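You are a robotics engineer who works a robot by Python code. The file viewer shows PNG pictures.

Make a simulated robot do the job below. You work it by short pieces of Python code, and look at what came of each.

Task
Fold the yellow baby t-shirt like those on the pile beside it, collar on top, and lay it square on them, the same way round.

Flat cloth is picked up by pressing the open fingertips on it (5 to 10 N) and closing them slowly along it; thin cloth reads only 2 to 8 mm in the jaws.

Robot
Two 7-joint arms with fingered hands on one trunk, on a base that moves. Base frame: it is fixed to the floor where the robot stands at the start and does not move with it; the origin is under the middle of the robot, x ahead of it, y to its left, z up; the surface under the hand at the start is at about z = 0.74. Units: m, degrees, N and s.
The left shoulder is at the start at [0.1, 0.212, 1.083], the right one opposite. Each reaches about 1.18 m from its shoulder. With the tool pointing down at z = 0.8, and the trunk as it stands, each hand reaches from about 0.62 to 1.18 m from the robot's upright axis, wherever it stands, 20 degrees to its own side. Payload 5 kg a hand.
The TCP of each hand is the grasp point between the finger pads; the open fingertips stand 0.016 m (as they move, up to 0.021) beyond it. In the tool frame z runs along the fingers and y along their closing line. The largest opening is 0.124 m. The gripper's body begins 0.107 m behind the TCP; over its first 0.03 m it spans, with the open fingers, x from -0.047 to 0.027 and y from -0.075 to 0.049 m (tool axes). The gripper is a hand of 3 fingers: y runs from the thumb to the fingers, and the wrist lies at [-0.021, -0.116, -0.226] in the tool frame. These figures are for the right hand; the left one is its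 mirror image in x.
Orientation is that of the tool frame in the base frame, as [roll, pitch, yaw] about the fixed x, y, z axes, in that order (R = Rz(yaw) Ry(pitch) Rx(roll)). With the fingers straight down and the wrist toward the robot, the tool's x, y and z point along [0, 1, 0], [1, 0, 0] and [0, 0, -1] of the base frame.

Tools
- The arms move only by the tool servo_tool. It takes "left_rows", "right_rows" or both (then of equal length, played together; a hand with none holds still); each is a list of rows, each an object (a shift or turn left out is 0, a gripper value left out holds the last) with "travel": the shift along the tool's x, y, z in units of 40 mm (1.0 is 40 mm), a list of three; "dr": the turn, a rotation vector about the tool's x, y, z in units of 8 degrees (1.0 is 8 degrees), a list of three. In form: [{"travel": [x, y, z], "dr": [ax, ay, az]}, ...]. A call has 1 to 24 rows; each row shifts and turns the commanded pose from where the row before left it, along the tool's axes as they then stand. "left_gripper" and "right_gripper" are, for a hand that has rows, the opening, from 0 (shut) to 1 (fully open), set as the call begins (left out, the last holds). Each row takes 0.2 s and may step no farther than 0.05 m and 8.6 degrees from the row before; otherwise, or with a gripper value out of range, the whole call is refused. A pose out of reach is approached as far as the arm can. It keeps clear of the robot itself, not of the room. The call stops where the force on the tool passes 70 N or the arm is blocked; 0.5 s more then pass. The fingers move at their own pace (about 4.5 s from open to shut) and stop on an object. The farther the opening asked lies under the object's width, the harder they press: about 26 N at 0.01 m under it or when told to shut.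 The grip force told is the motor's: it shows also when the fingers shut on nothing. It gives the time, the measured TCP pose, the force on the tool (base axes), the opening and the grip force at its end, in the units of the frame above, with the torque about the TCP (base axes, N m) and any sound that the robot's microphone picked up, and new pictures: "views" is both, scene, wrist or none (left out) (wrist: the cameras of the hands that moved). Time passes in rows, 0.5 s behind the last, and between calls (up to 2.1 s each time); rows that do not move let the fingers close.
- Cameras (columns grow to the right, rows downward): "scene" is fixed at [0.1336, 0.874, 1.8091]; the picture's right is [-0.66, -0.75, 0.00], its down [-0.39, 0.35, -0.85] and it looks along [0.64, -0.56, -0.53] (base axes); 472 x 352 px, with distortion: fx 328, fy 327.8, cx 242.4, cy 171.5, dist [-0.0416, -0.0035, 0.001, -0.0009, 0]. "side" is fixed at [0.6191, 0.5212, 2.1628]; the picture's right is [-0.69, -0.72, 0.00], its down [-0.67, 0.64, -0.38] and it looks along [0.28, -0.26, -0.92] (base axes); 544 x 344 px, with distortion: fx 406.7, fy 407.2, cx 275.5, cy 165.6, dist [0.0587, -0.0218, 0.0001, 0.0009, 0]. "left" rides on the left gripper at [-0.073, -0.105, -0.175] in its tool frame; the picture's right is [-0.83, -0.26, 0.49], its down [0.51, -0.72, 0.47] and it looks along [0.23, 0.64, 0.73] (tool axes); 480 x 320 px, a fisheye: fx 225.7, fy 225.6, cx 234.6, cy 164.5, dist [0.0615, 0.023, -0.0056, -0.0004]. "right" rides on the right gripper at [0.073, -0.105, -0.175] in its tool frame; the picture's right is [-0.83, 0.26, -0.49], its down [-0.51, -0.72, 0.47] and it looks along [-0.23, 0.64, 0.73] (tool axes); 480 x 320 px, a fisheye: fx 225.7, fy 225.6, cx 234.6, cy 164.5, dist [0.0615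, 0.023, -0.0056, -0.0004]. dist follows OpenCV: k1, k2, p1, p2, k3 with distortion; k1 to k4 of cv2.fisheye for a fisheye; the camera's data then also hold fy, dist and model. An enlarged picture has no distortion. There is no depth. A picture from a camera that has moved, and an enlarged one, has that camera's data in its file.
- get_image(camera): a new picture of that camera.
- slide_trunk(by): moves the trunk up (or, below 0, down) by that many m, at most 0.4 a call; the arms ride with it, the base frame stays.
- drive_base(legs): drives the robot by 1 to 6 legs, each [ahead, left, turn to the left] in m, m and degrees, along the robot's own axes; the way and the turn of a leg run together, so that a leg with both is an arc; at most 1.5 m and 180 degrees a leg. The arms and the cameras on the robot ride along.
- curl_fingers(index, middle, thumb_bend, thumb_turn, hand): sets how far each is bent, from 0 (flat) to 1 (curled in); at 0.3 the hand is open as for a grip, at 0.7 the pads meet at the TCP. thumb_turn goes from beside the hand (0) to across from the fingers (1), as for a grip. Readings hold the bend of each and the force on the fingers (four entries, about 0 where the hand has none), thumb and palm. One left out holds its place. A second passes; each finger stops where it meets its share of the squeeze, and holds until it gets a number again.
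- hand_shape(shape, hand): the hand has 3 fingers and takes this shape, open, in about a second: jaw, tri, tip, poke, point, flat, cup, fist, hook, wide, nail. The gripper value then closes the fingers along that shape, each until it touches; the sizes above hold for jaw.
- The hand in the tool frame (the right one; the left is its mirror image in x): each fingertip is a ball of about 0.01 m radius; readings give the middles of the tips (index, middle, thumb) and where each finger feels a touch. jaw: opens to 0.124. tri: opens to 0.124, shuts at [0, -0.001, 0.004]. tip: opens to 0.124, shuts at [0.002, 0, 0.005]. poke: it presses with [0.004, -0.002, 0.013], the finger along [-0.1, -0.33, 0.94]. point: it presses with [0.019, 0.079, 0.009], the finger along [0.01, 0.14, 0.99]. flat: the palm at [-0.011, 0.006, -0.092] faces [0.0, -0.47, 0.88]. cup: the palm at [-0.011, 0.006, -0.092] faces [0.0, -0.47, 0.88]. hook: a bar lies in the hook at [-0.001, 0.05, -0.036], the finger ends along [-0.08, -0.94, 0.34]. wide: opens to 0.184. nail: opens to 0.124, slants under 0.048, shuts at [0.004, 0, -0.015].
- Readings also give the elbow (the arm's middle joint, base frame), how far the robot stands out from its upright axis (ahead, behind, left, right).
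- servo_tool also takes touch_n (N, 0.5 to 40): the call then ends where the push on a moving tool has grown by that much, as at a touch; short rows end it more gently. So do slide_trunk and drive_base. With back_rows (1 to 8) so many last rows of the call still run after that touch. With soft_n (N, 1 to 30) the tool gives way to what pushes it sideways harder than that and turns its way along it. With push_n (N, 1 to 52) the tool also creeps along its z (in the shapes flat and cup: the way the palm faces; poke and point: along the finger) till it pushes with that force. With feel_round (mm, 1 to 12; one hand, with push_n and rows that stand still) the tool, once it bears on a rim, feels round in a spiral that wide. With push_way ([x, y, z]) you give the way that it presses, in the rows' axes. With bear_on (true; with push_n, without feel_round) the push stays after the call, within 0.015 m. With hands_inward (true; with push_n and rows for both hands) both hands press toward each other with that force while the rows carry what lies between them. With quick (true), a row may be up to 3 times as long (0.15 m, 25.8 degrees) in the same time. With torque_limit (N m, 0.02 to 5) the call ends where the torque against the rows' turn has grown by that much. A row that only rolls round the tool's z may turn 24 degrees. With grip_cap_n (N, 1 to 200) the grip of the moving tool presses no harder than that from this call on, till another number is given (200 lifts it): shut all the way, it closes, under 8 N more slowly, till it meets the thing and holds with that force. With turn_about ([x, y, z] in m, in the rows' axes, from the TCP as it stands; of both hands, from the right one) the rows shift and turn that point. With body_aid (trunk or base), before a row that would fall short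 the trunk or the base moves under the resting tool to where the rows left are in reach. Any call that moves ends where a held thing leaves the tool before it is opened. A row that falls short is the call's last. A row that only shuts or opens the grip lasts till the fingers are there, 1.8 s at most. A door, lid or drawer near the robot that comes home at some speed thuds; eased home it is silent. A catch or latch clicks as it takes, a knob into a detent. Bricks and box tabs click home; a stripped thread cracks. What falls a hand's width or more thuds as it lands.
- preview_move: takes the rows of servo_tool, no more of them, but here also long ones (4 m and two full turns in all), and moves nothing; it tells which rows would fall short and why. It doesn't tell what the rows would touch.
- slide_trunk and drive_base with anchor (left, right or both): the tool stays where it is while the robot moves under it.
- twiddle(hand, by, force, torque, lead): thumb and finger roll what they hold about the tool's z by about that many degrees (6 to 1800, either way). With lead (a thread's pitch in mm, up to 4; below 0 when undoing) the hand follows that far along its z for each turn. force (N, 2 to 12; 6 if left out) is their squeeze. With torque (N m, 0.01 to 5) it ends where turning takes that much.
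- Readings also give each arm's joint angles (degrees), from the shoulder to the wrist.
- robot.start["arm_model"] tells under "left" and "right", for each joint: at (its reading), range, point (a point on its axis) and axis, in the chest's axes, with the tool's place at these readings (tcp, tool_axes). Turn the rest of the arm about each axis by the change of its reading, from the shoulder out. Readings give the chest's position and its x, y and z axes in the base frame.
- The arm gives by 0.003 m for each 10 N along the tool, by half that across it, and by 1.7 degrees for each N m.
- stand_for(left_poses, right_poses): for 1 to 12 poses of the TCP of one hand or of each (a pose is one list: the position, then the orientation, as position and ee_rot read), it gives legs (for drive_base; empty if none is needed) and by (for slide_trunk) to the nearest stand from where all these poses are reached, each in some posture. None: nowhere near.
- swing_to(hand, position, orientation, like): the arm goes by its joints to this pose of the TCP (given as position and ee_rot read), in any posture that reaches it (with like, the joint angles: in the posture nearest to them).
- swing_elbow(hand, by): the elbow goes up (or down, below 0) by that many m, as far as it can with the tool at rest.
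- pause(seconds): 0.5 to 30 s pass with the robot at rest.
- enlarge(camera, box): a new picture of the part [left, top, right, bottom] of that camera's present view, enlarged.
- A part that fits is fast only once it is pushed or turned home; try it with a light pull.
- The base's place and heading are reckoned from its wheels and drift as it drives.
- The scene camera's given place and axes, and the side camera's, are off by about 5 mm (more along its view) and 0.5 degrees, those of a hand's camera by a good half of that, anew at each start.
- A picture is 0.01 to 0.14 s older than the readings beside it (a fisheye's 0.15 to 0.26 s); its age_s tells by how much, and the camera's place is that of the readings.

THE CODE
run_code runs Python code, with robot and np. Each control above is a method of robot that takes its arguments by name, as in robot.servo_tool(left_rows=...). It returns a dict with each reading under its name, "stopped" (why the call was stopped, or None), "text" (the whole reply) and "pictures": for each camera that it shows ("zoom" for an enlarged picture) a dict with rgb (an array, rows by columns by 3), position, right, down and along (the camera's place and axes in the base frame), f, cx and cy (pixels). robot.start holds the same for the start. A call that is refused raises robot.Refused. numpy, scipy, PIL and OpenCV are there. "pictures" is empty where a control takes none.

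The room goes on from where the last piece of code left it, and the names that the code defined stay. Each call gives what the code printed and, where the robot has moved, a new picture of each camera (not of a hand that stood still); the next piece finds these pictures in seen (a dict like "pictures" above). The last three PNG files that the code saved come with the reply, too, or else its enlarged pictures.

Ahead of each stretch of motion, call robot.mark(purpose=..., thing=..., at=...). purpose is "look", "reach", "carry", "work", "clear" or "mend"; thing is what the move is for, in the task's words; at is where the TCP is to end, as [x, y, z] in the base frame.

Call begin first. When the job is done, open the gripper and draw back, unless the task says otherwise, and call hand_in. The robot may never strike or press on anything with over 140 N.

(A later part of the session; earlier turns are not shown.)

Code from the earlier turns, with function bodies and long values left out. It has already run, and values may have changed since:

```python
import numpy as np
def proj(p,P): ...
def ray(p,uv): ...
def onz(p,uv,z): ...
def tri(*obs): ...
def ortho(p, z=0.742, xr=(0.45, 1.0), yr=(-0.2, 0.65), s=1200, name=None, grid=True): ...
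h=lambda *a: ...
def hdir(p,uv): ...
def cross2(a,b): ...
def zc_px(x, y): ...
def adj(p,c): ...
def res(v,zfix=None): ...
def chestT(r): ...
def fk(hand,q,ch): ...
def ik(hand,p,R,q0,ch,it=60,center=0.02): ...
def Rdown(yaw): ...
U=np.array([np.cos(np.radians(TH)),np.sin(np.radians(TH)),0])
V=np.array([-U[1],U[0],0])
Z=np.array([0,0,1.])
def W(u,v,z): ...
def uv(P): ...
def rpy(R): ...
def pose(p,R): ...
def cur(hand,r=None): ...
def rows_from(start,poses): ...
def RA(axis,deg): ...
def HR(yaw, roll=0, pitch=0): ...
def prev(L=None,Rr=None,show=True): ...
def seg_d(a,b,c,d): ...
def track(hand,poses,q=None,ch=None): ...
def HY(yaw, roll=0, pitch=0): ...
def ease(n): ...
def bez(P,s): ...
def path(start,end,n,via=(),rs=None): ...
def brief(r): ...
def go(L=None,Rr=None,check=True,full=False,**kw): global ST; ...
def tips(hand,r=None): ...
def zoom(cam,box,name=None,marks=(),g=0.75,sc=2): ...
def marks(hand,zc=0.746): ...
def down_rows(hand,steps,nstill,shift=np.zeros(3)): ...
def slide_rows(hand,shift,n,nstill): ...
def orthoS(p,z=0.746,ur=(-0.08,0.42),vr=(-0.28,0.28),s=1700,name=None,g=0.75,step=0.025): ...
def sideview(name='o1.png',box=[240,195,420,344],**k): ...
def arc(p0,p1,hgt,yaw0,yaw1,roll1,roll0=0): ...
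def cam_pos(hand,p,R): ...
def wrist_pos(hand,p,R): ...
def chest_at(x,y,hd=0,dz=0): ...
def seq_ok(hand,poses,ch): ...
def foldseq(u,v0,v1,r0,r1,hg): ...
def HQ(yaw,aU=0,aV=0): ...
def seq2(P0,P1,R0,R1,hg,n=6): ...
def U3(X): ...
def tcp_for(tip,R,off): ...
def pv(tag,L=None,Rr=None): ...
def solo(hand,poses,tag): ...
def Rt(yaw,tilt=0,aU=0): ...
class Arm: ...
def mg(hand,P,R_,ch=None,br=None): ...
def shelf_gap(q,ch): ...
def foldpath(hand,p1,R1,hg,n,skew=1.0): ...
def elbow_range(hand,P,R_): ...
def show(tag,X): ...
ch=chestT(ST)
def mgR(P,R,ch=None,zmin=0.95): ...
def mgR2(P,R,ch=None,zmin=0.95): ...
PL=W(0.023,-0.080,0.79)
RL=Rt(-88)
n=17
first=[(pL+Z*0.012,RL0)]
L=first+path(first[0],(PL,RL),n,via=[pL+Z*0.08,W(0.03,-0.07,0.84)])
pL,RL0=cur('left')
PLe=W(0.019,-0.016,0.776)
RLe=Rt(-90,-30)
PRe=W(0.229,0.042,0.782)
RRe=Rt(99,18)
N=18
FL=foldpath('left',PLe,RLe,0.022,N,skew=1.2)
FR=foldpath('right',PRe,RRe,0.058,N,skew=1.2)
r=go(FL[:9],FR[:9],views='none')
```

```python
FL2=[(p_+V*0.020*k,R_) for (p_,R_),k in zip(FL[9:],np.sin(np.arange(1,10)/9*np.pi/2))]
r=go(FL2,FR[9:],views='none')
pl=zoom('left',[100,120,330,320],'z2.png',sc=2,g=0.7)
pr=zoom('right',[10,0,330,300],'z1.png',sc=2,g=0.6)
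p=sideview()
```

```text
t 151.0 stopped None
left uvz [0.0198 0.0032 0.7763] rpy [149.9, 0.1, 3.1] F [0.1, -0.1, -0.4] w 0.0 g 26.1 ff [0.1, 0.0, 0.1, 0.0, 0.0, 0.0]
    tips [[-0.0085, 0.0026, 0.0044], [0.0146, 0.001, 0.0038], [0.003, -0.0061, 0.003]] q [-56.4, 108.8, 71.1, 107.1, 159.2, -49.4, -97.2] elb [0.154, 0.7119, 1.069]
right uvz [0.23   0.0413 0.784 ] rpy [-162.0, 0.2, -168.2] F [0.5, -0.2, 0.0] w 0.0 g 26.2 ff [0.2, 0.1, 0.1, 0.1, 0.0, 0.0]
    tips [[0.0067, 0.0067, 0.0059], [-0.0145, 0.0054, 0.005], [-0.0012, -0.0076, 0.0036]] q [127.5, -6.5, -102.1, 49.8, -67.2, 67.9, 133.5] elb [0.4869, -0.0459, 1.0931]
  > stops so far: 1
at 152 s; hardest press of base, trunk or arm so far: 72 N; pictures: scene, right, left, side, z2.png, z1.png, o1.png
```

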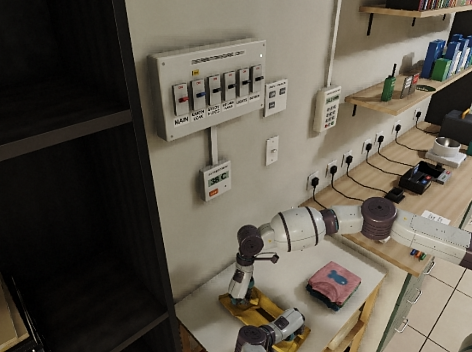

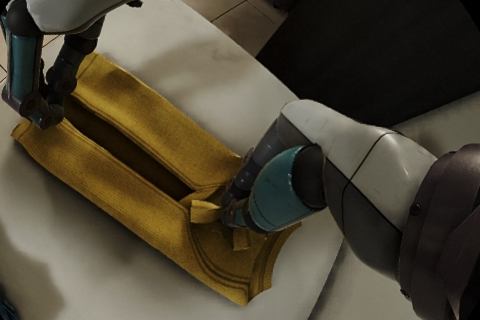

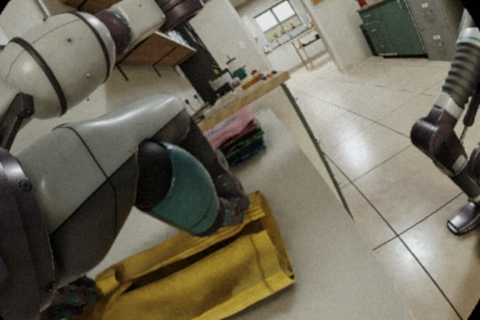

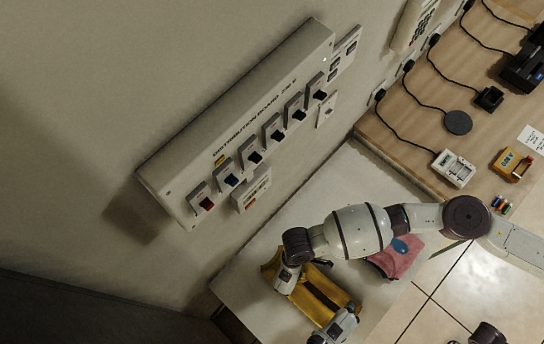

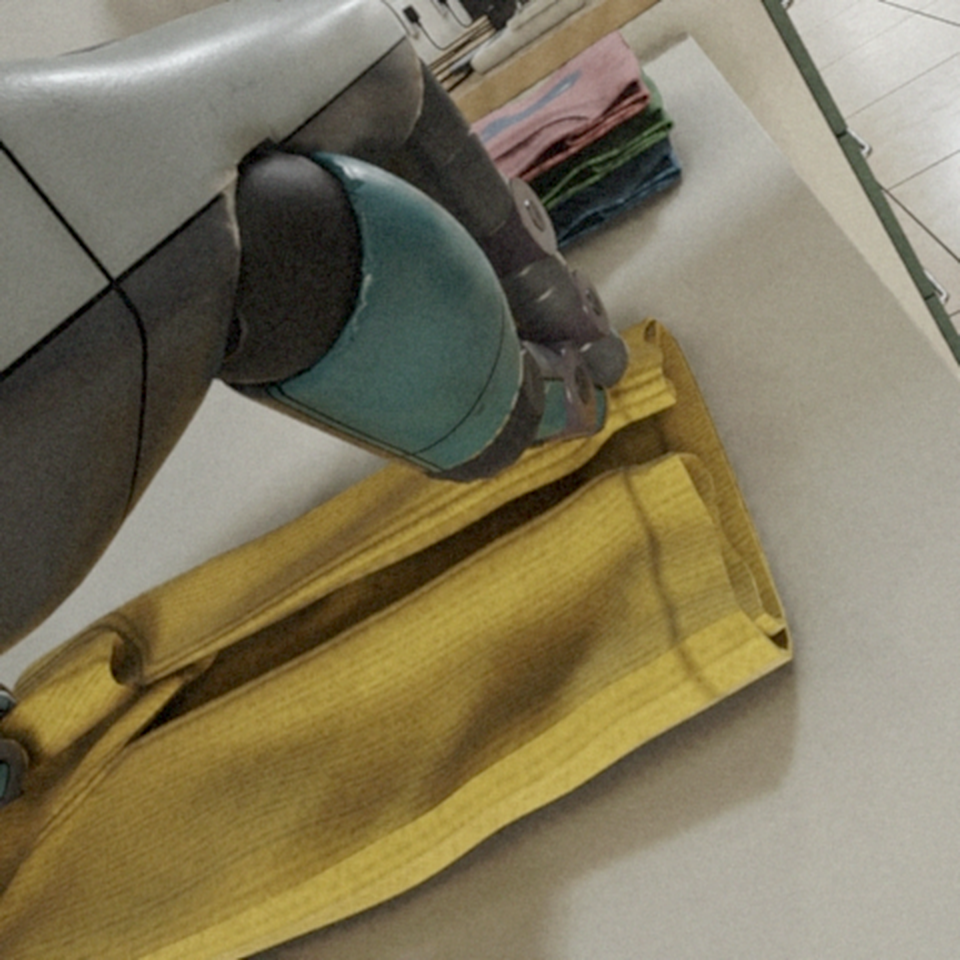

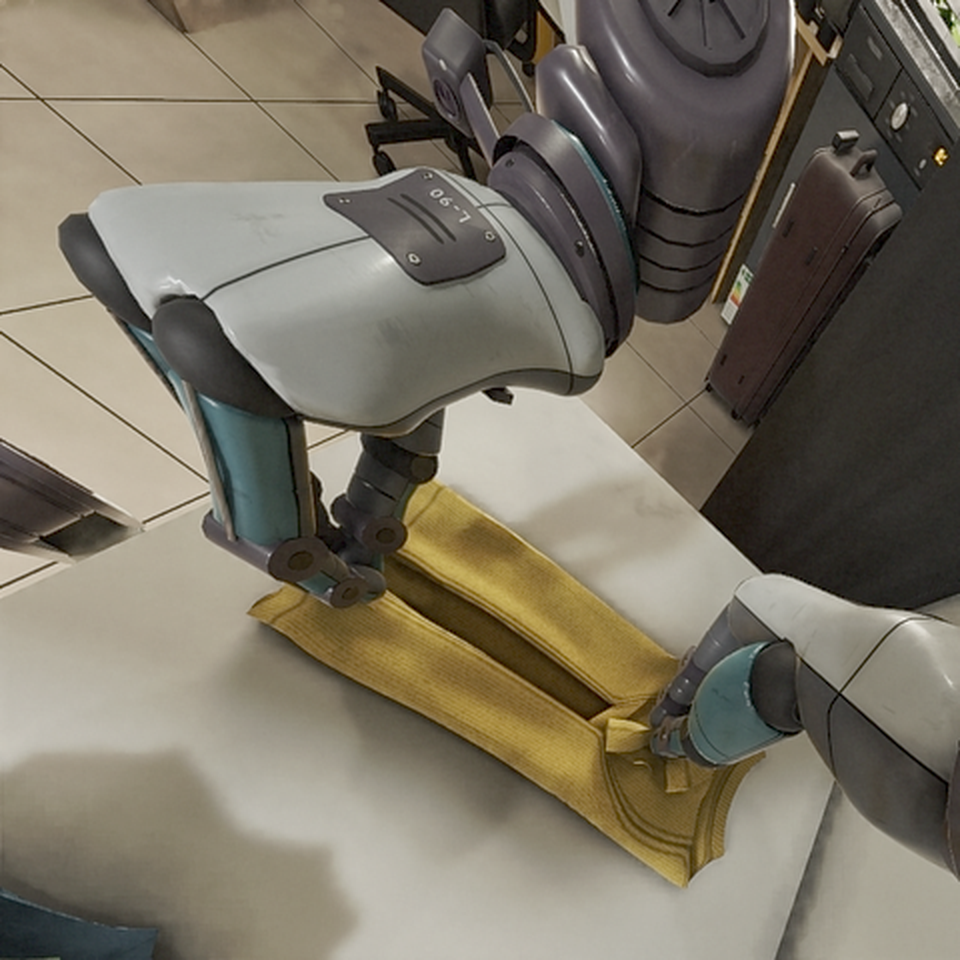

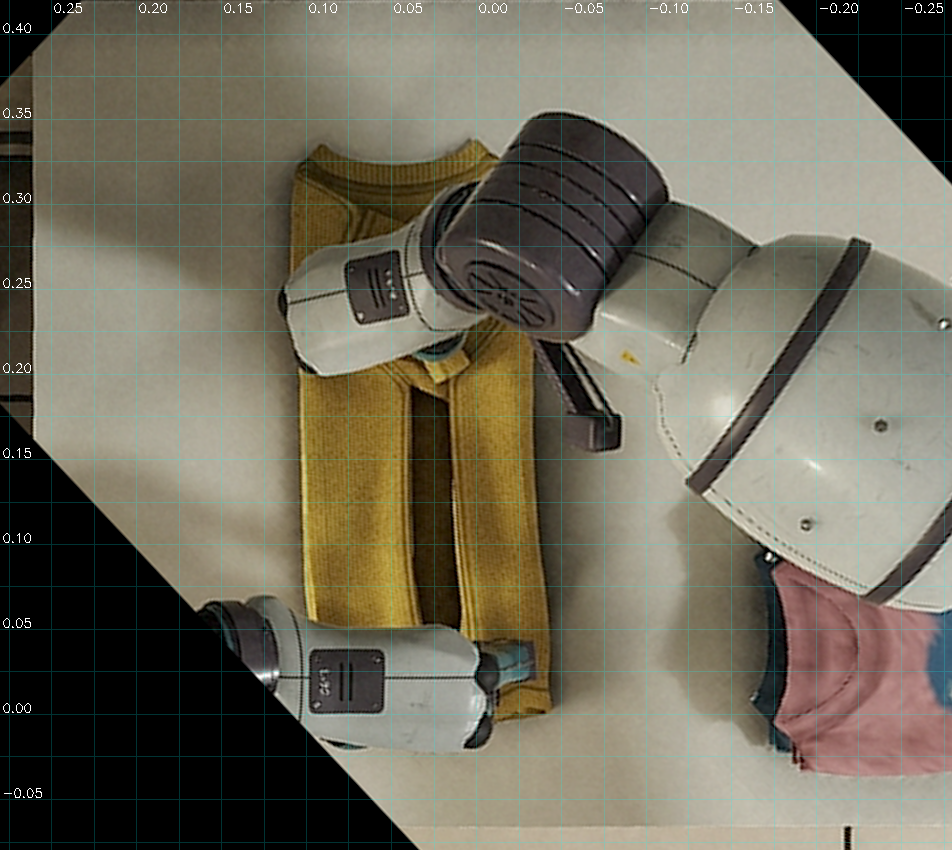

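```python
pr=zoom('right',[160,150,310,315],'z1.png',sc=2,g=0.55)
p3=zoom('scene',[205,265,305,345],'z2.png',sc=2,g=0.7)
pl=zoom('left',[0,220,180,320],'z3.png',sc=2,g=0.6)
```

```text
at 155 s; hardest press of base, trunk or arm so far: 72 N; pictures: z1.png, z2.png, z3.png
```

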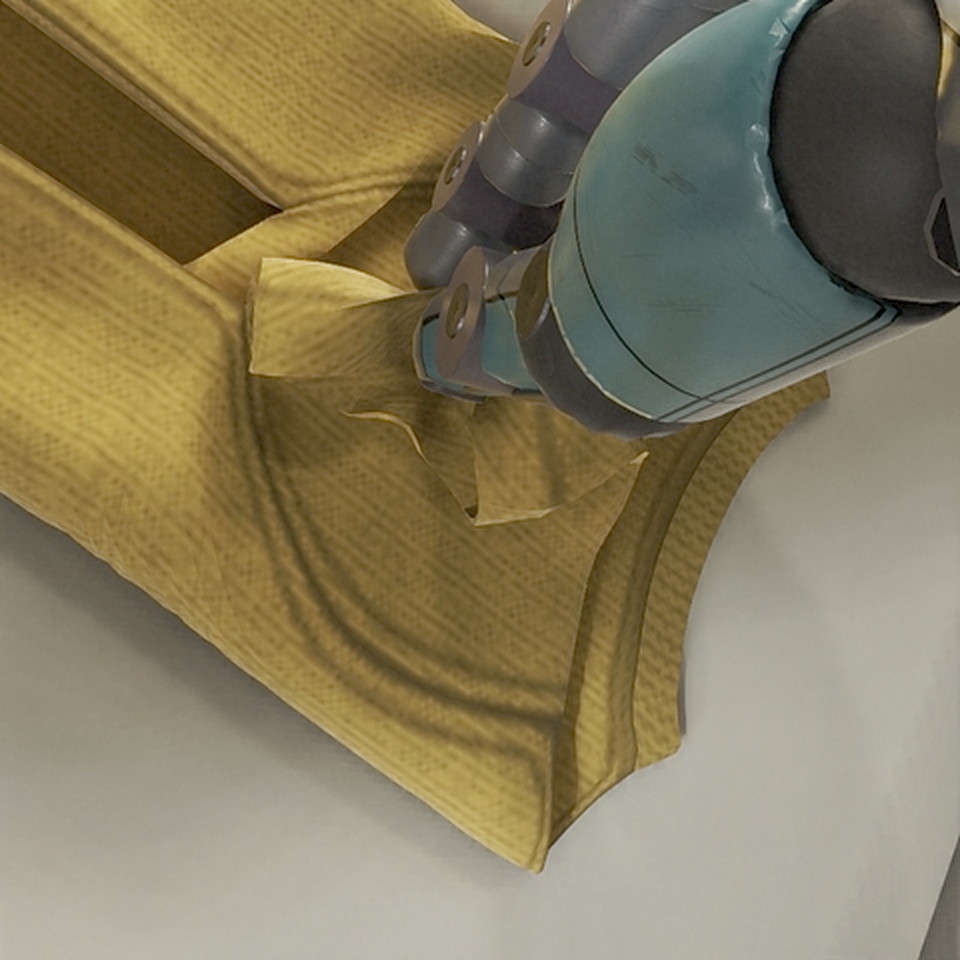

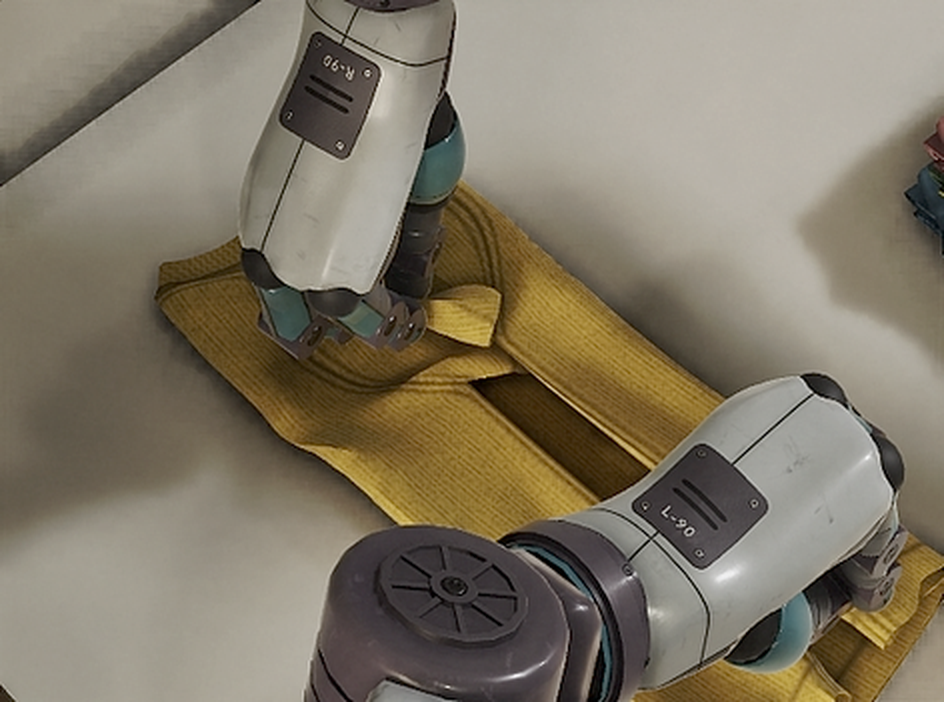

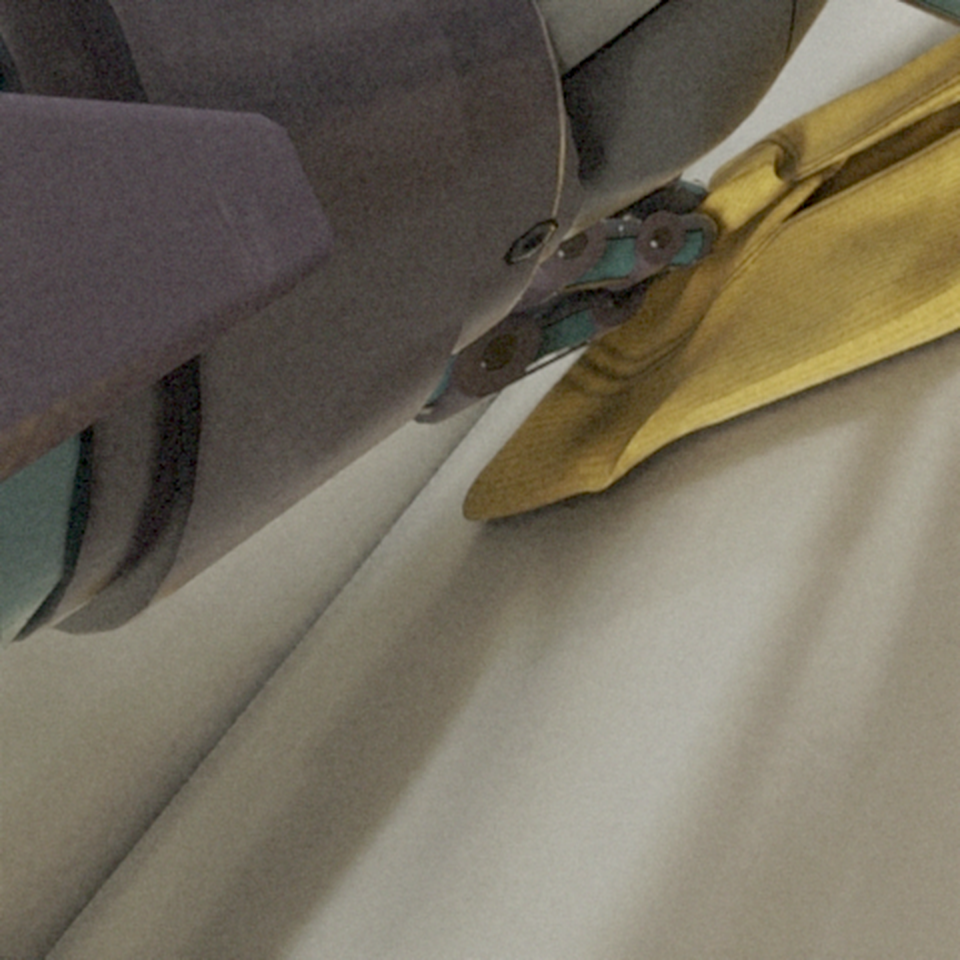

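```python
tL=tips('left');tR=tips('right')
f0=tL[:2].mean(0);t0=tR[2];print(uv(f0),uv(t0))
n=12;L=[];Rr=[]
e=ease(n)
for i in range(n):
    s=e[i];t=(i+1)*0.2
    RLi=Rt(-90,-30+32*s)
    oy=min(0.002+0.0137*max(0,t-0.1)*1.3,0.022)
    tipL=f0+V*0.012*s+Z*(0.7655-f0[2])*min(1,1.4*s)
    L.append((tcp_for(tipL,RLi,[0.003,oy,0.004]),RLi))
    RRi=Rt(99,18-24*s)
    oy=-min(0.0076+0.0137*max(0,t-0.1)*1.1,0.0325)
    tipR=t0+(W(0.224,0.078,0)-t0)*np.array([1,1,0])*s+Z*(0.775-t0[2])*min(1,1.6*s)
    Rr.append((tcp_for(tipR,RRi,[0,oy,0.004]),RRi))
for a,b in zip(L,Rr):print(uv(a[0]).round(3),mg('left',*a)[0],uv(b[0]).round(3),mgR2(*b)[0])
robot.mark(purpose='work',thing="the yellow t-shirt's right side",at=Rr[-1][0].tolist())
r=go(L,Rr,left_gripper=0.2,right_gripper=0.35,views='none')
pl=zoom('left',[100,120,330,320],'z2.png',sc=2,g=0.7)
pr=zoom('right',[10,0,330,320],'z1.png',sc=2,g=0.6)
p3=zoom('scene',[205,265,325,352],'z3.png',sc=2,g=0.7)
```

```text
[ 2.28446320e-02 -4.39686584e-04  7.73650279e-01] [0.23244328 0.03326237 0.78292892]
[0.02  0.005 0.775] 13 [0.231 0.045 0.784] 17
[0.02  0.009 0.773] 12 [0.23  0.05  0.782] 17
[0.02  0.013 0.771] 11 [0.229 0.056 0.781] 17
[0.02  0.018 0.769] 15 [0.227 0.064 0.78 ] 17
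[0.02  0.023 0.768] 19 [0.226 0.072 0.779] 18
[0.02  0.027 0.767] 22 [0.224 0.08  0.778] 18
[0.02  0.029 0.767] 24 [0.223 0.088 0.778] 18
[0.02  0.031 0.767] 27 [0.222 0.096 0.779] 19
[0.02  0.032 0.768] 31 [0.22  0.102 0.78 ] 19
[0.02  0.033 0.769] 31 [0.22  0.106 0.781] 20
[0.02  0.033 0.77 ] 30 [0.219 0.108 0.782] 20
[0.02  0.033 0.77 ] 30 [0.219 0.11  0.782] 20
t 158.0 stopped None
left uvz [0.0204 0.0346 0.7706] rpy [-178.0, -0.2, 2.9] F [-0.3, 0.0, -0.6] w 0.023 g 0.0 ff [0.1, 0.0, 0.0, 0.0, 0.1, 0.1]
    tips [[-0.0084, 0.0227, 0.0046], [0.015, 0.0222, 0.0044], [0.0004, -0.0225, 0.0043]] q [-36.7, 114.1, 57.8, 114.1, 121.2, -50.0, -60.2] elb [0.1878, 0.697, 1.135]
right uvz [0.2186 0.1098 0.7811] rpy [173.7, -0.3, -167.9] F [-0.3, 0.0, -0.1] w 0.0446 g 0.1 ff [0.1, 0.1, 0.0, 0.0, 0.0, 0.0]
    tips [[0.0092, 0.0308, 0.0052], [-0.0158, 0.032, 0.0048], [-0.0003, -0.0329, 0.0027]] q [118.5, -3.1, -89.1, 51.4, -62.2, 57.6, 124.8] elb [0.4891, -0.0729, 1.0248]
  > stops so far: 1
at 158 s; hardest press of base, trunk or arm so far: 72 N; pictures: scene, right, left, side, z2.png, z1.png, z3.png
```

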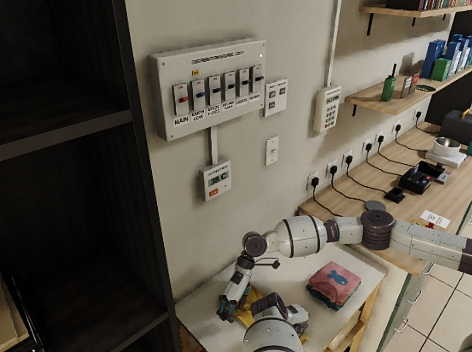

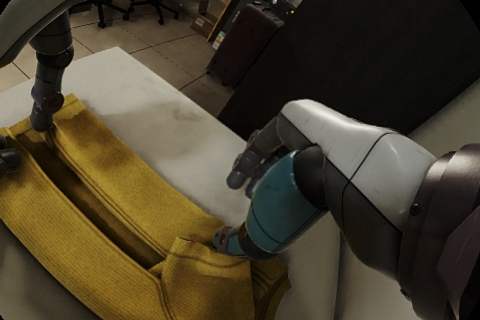

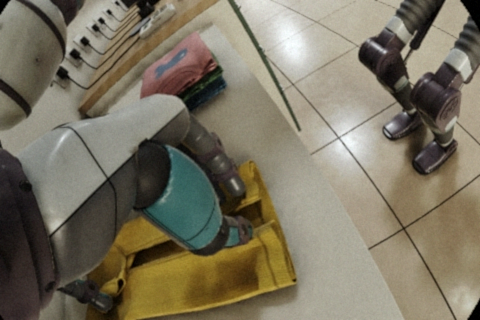

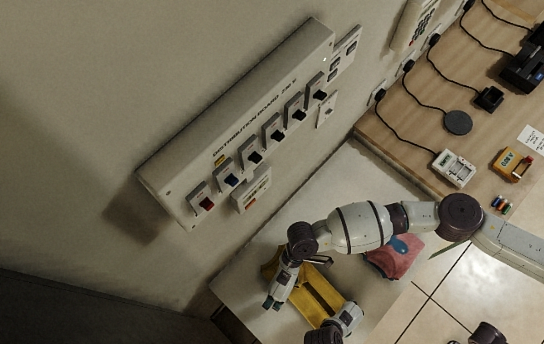

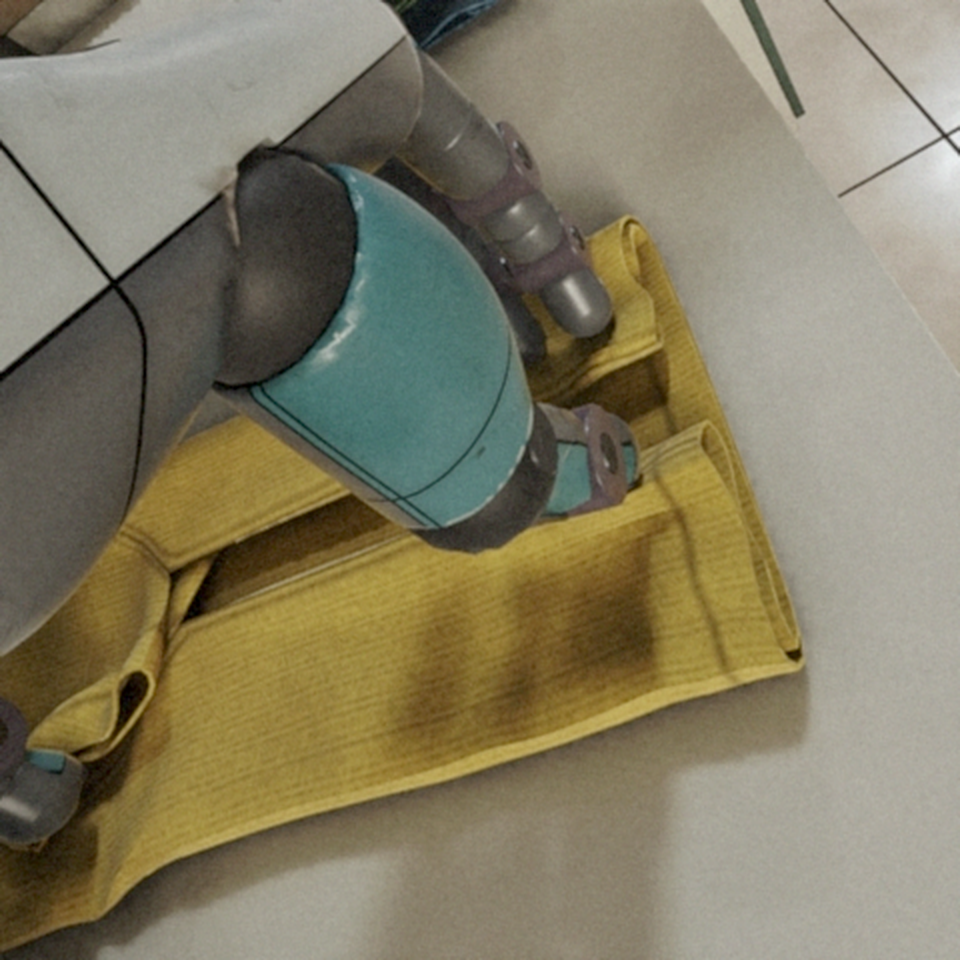

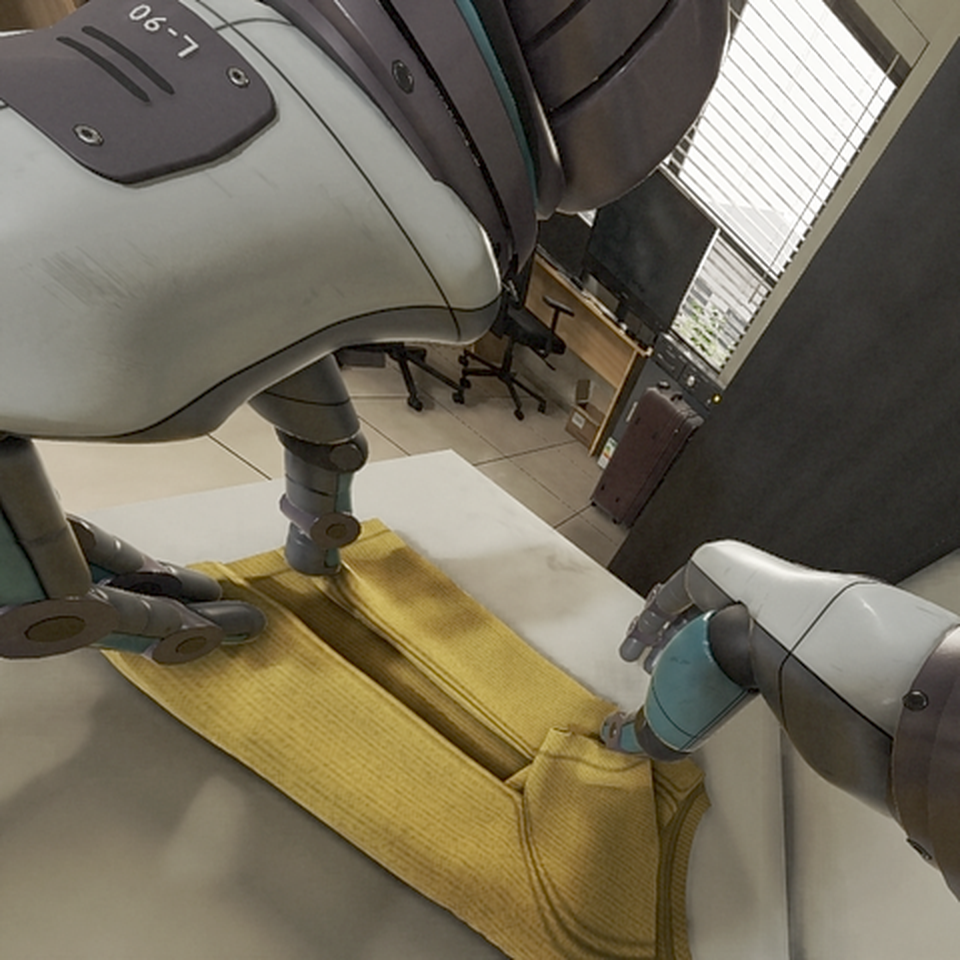

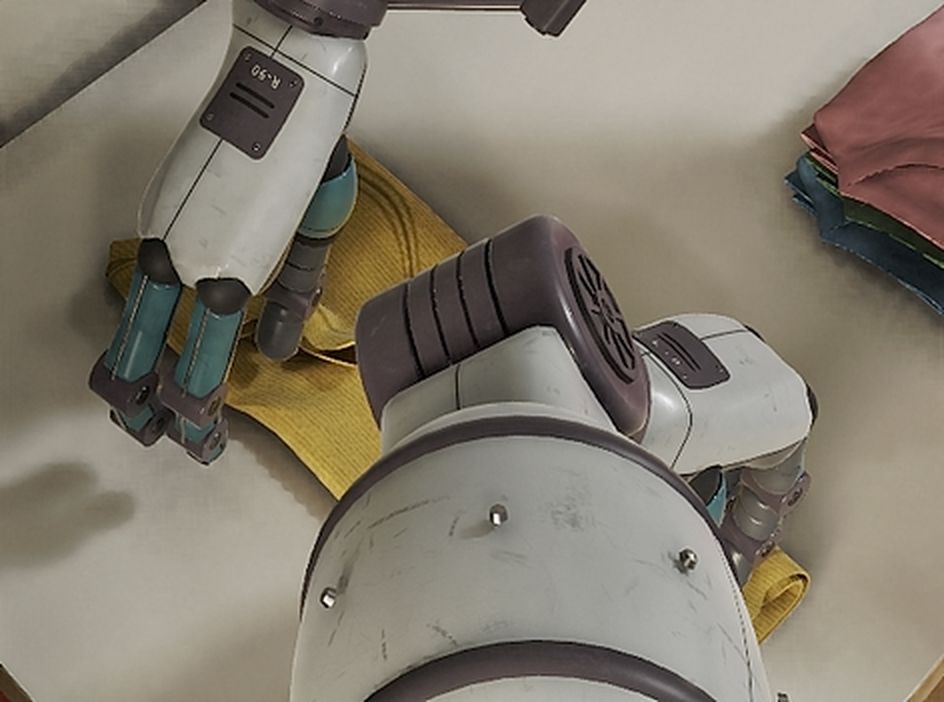

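```python
pL,RL0=cur('left');pR,RR0=cur('right')
n=9
L=path((pL,RL0),(W(0.024,-0.017,0.783),Rt(-90)),n,via=[pL+Z*0.03,W(0.024,-0.017,0.797)])
Rr=path((pR,RR0),(W(0.232,0.006,0.785),Rt(92)),n,via=[pR+Z*0.04,W(0.232,0.006,0.815)])
robot.mark(purpose='work',thing="the yellow t-shirt's right fold",at=W(0.232,0.006,0.762).tolist())
r=go(L,Rr,views='none')
pl=zoom('left',[100,120,330,320],'z2.png',sc=2,g=0.7)
pr=zoom('right',[10,0,330,320],'z1.png',sc=2,g=0.6)
p=sideview()
print([uv(t).round(3) for t in tips('left')],[uv(t).round(3) for t in tips('right')])
```

```text
t 160.3 stopped None
left uvz [ 0.0232 -0.0179  0.7834] rpy [-179.8, 0.2, 2.9] F [-0.3, 0.0, -0.2] w 0.023 g 0.1 ff [0.1, 0.0, 0.0, 0.1, 0.1, 0.0]
    tips [[-0.0084, 0.0227, 0.0046], [0.015, 0.0222, 0.0044], [0.0004, -0.0225, 0.0043]] q [-36.5, 118.5, 58.3, 115.3, 122.3, -46.5, -56.0] elb [0.22, 0.6799, 1.146]
right uvz [0.2324 0.0057 0.7857] rpy [179.9, 0.2, -175.0] F [-0.1, -0.1, -0.2] w 0.0446 g 0.0 ff [0.0, 0.0, 0.1, 0.0, 0.0, 0.1]
    tips [[0.0092, 0.0308, 0.0052], [-0.0158, 0.032, 0.0048], [-0.0003, -0.0329, 0.0027]] q [122.5, 8.2, -94.0, 64.7, -66.8, 55.1, 136.3] elb [0.5011, -0.1658, 1.0551]
  > stops so far: 1
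[array([ 0.015, -0.041,  0.779]), array([ 0.038, -0.04 ,  0.779]), array([0.024, 0.005, 0.779])] [array([0.222, 0.036, 0.781]), array([0.247, 0.038, 0.781]), array([ 0.234, -0.027,  0.783])]
at 160 s; hardest press of base, trunk or arm so far: 72 N; pictures: scene, right, left, side, z2.png, z1.png, o1.png
```

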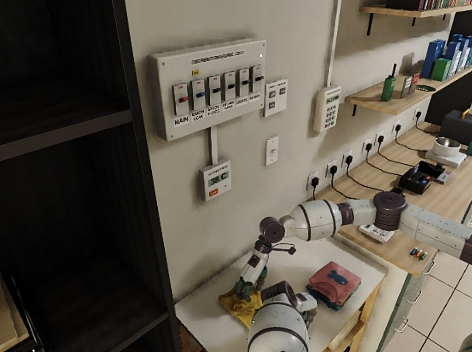

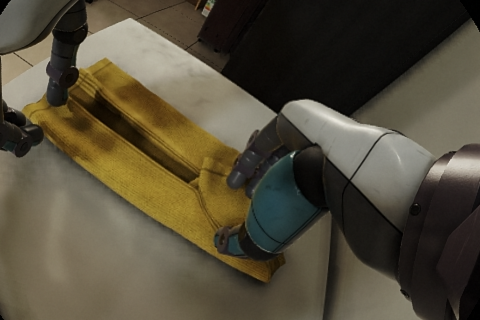

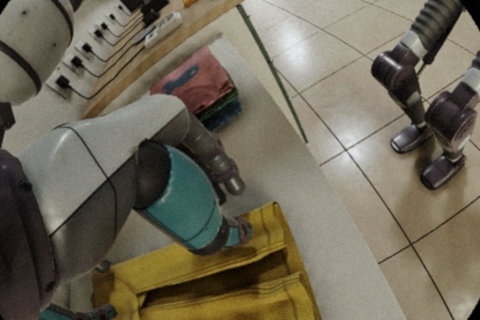

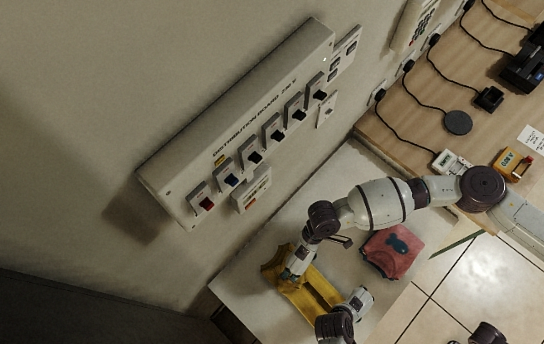

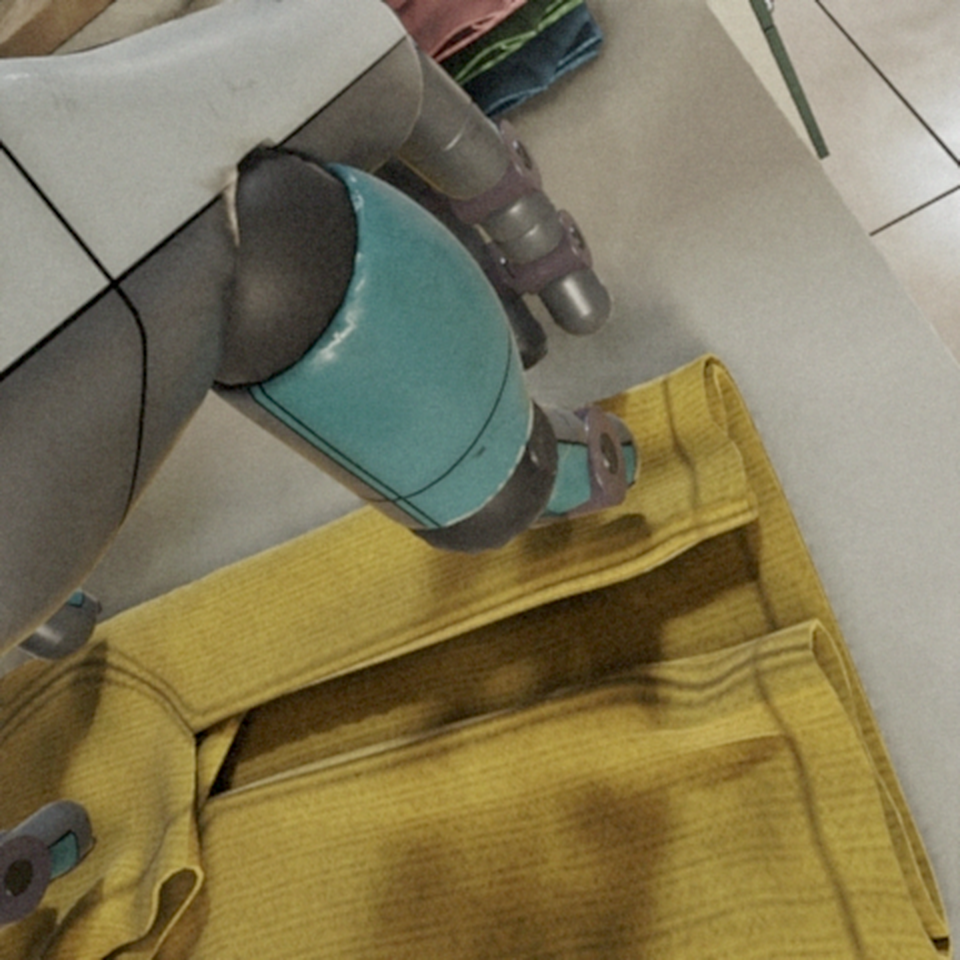

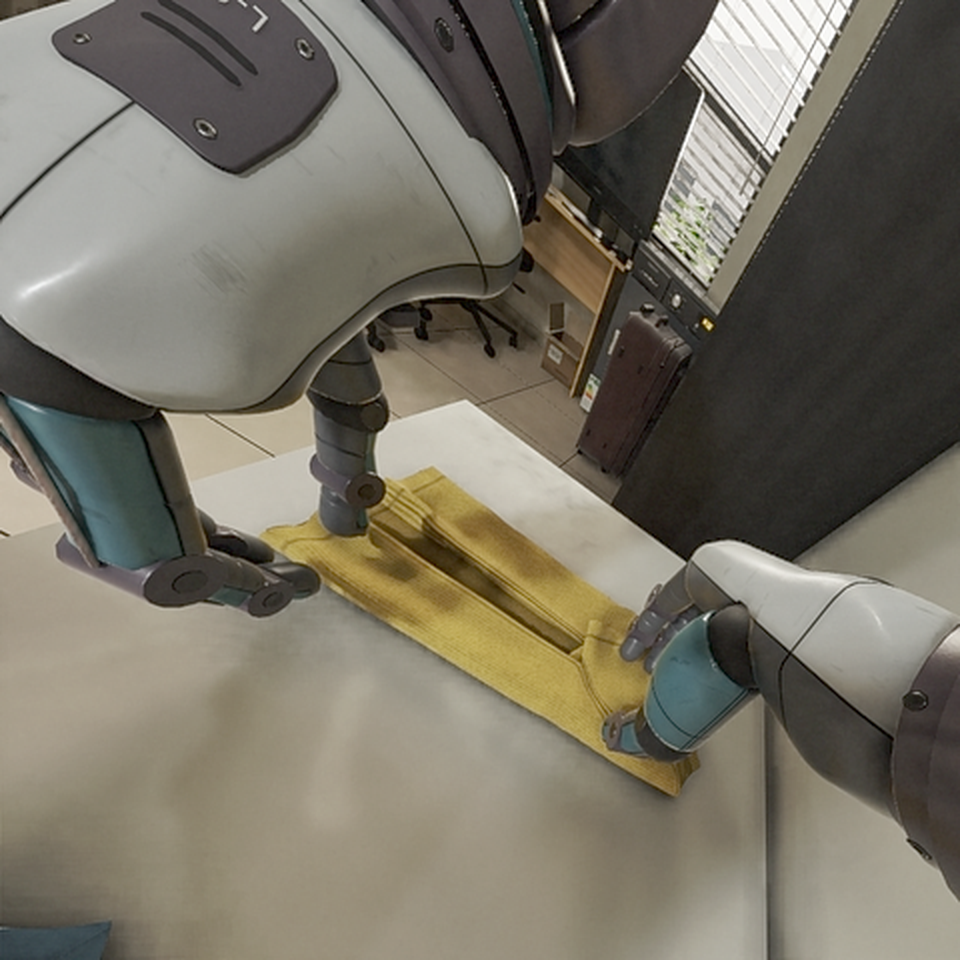

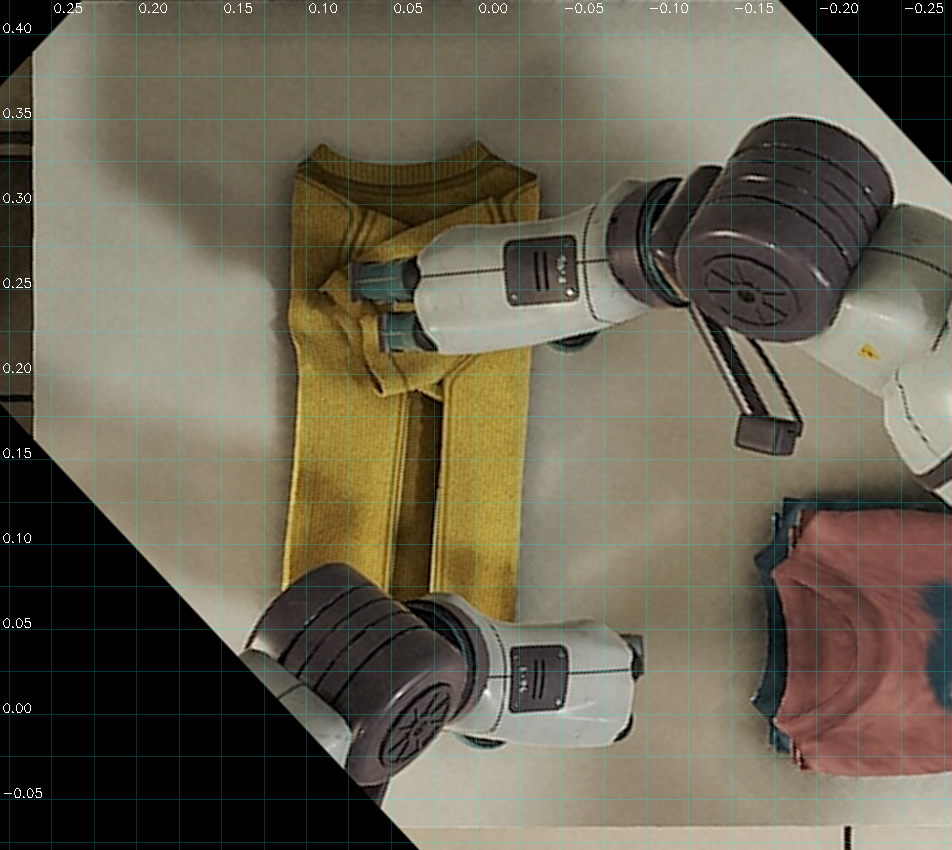

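```python
pL,RL0=cur('left');pR,RR0=cur('right')
L=[(pL+V*0.012,RL0),(pL+V*0.019-Z*0.003,RL0),(pL+V*0.020-Z*0.010,RL0),(pL+V*0.020-Z*0.014,RL0)]
L+=[L[-1]]*3
L+=[(L[-1][0]-V*0.015*s,RA(Z,3*s)@RL0) for s in ease(5)]
Rr=down_rows('right',[.003,.005,.005,.002],8,shift=V*0.002)
r=go(L,Rr,push_n=5,views='none')
pl=zoom('left',[100,120,330,320],'z2.png',sc=2,g=0.7)
pr=zoom('right',[10,0,330,320],'z1.png',sc=2,g=0.6)
p=sideview()
```

```text
t 163.2 stopped None
left uvz [ 0.0234 -0.0122  0.7599] rpy [-179.7, 0.1, 5.9] F [-0.3, 1.1, 4.3] w 0.0257 g 0.1 ff [0.0, 0.0, 0.0, 0.0, 0.0, 0.0]
    tips [[-0.0084, 0.0227, 0.0046], [0.0159, 0.0215, 0.0047], [-0.0008, -0.024, 0.0032]] q [-37.5, 118.2, 56.4, 115.3, 120.4, -43.1, -54.4] elb [0.218, 0.6822, 1.1401]
right uvz [0.232  0.0076 0.7643] rpy [179.9, 0.4, -175.1] F [-0.3, -0.4, 5.4] w 0.0397 g 0.1 ff [0.1, 0.0, 0.0, 0.0, 0.1, 0.0]
    tips [[0.0092, 0.0308, 0.0052], [-0.0163, 0.0312, 0.0049], [-0.0001, -0.0318, 0.0042]] q [121.0, 7.7, -94.4, 63.9, -67.3, 54.0, 135.5] elb [0.5, -0.1621, 1.0419]
  > stops so far: 1
at 163 s; hardest press of base, trunk or arm so far: 72 N; pictures: scene, right, left, side, z2.png, z1.png, o1.png
```

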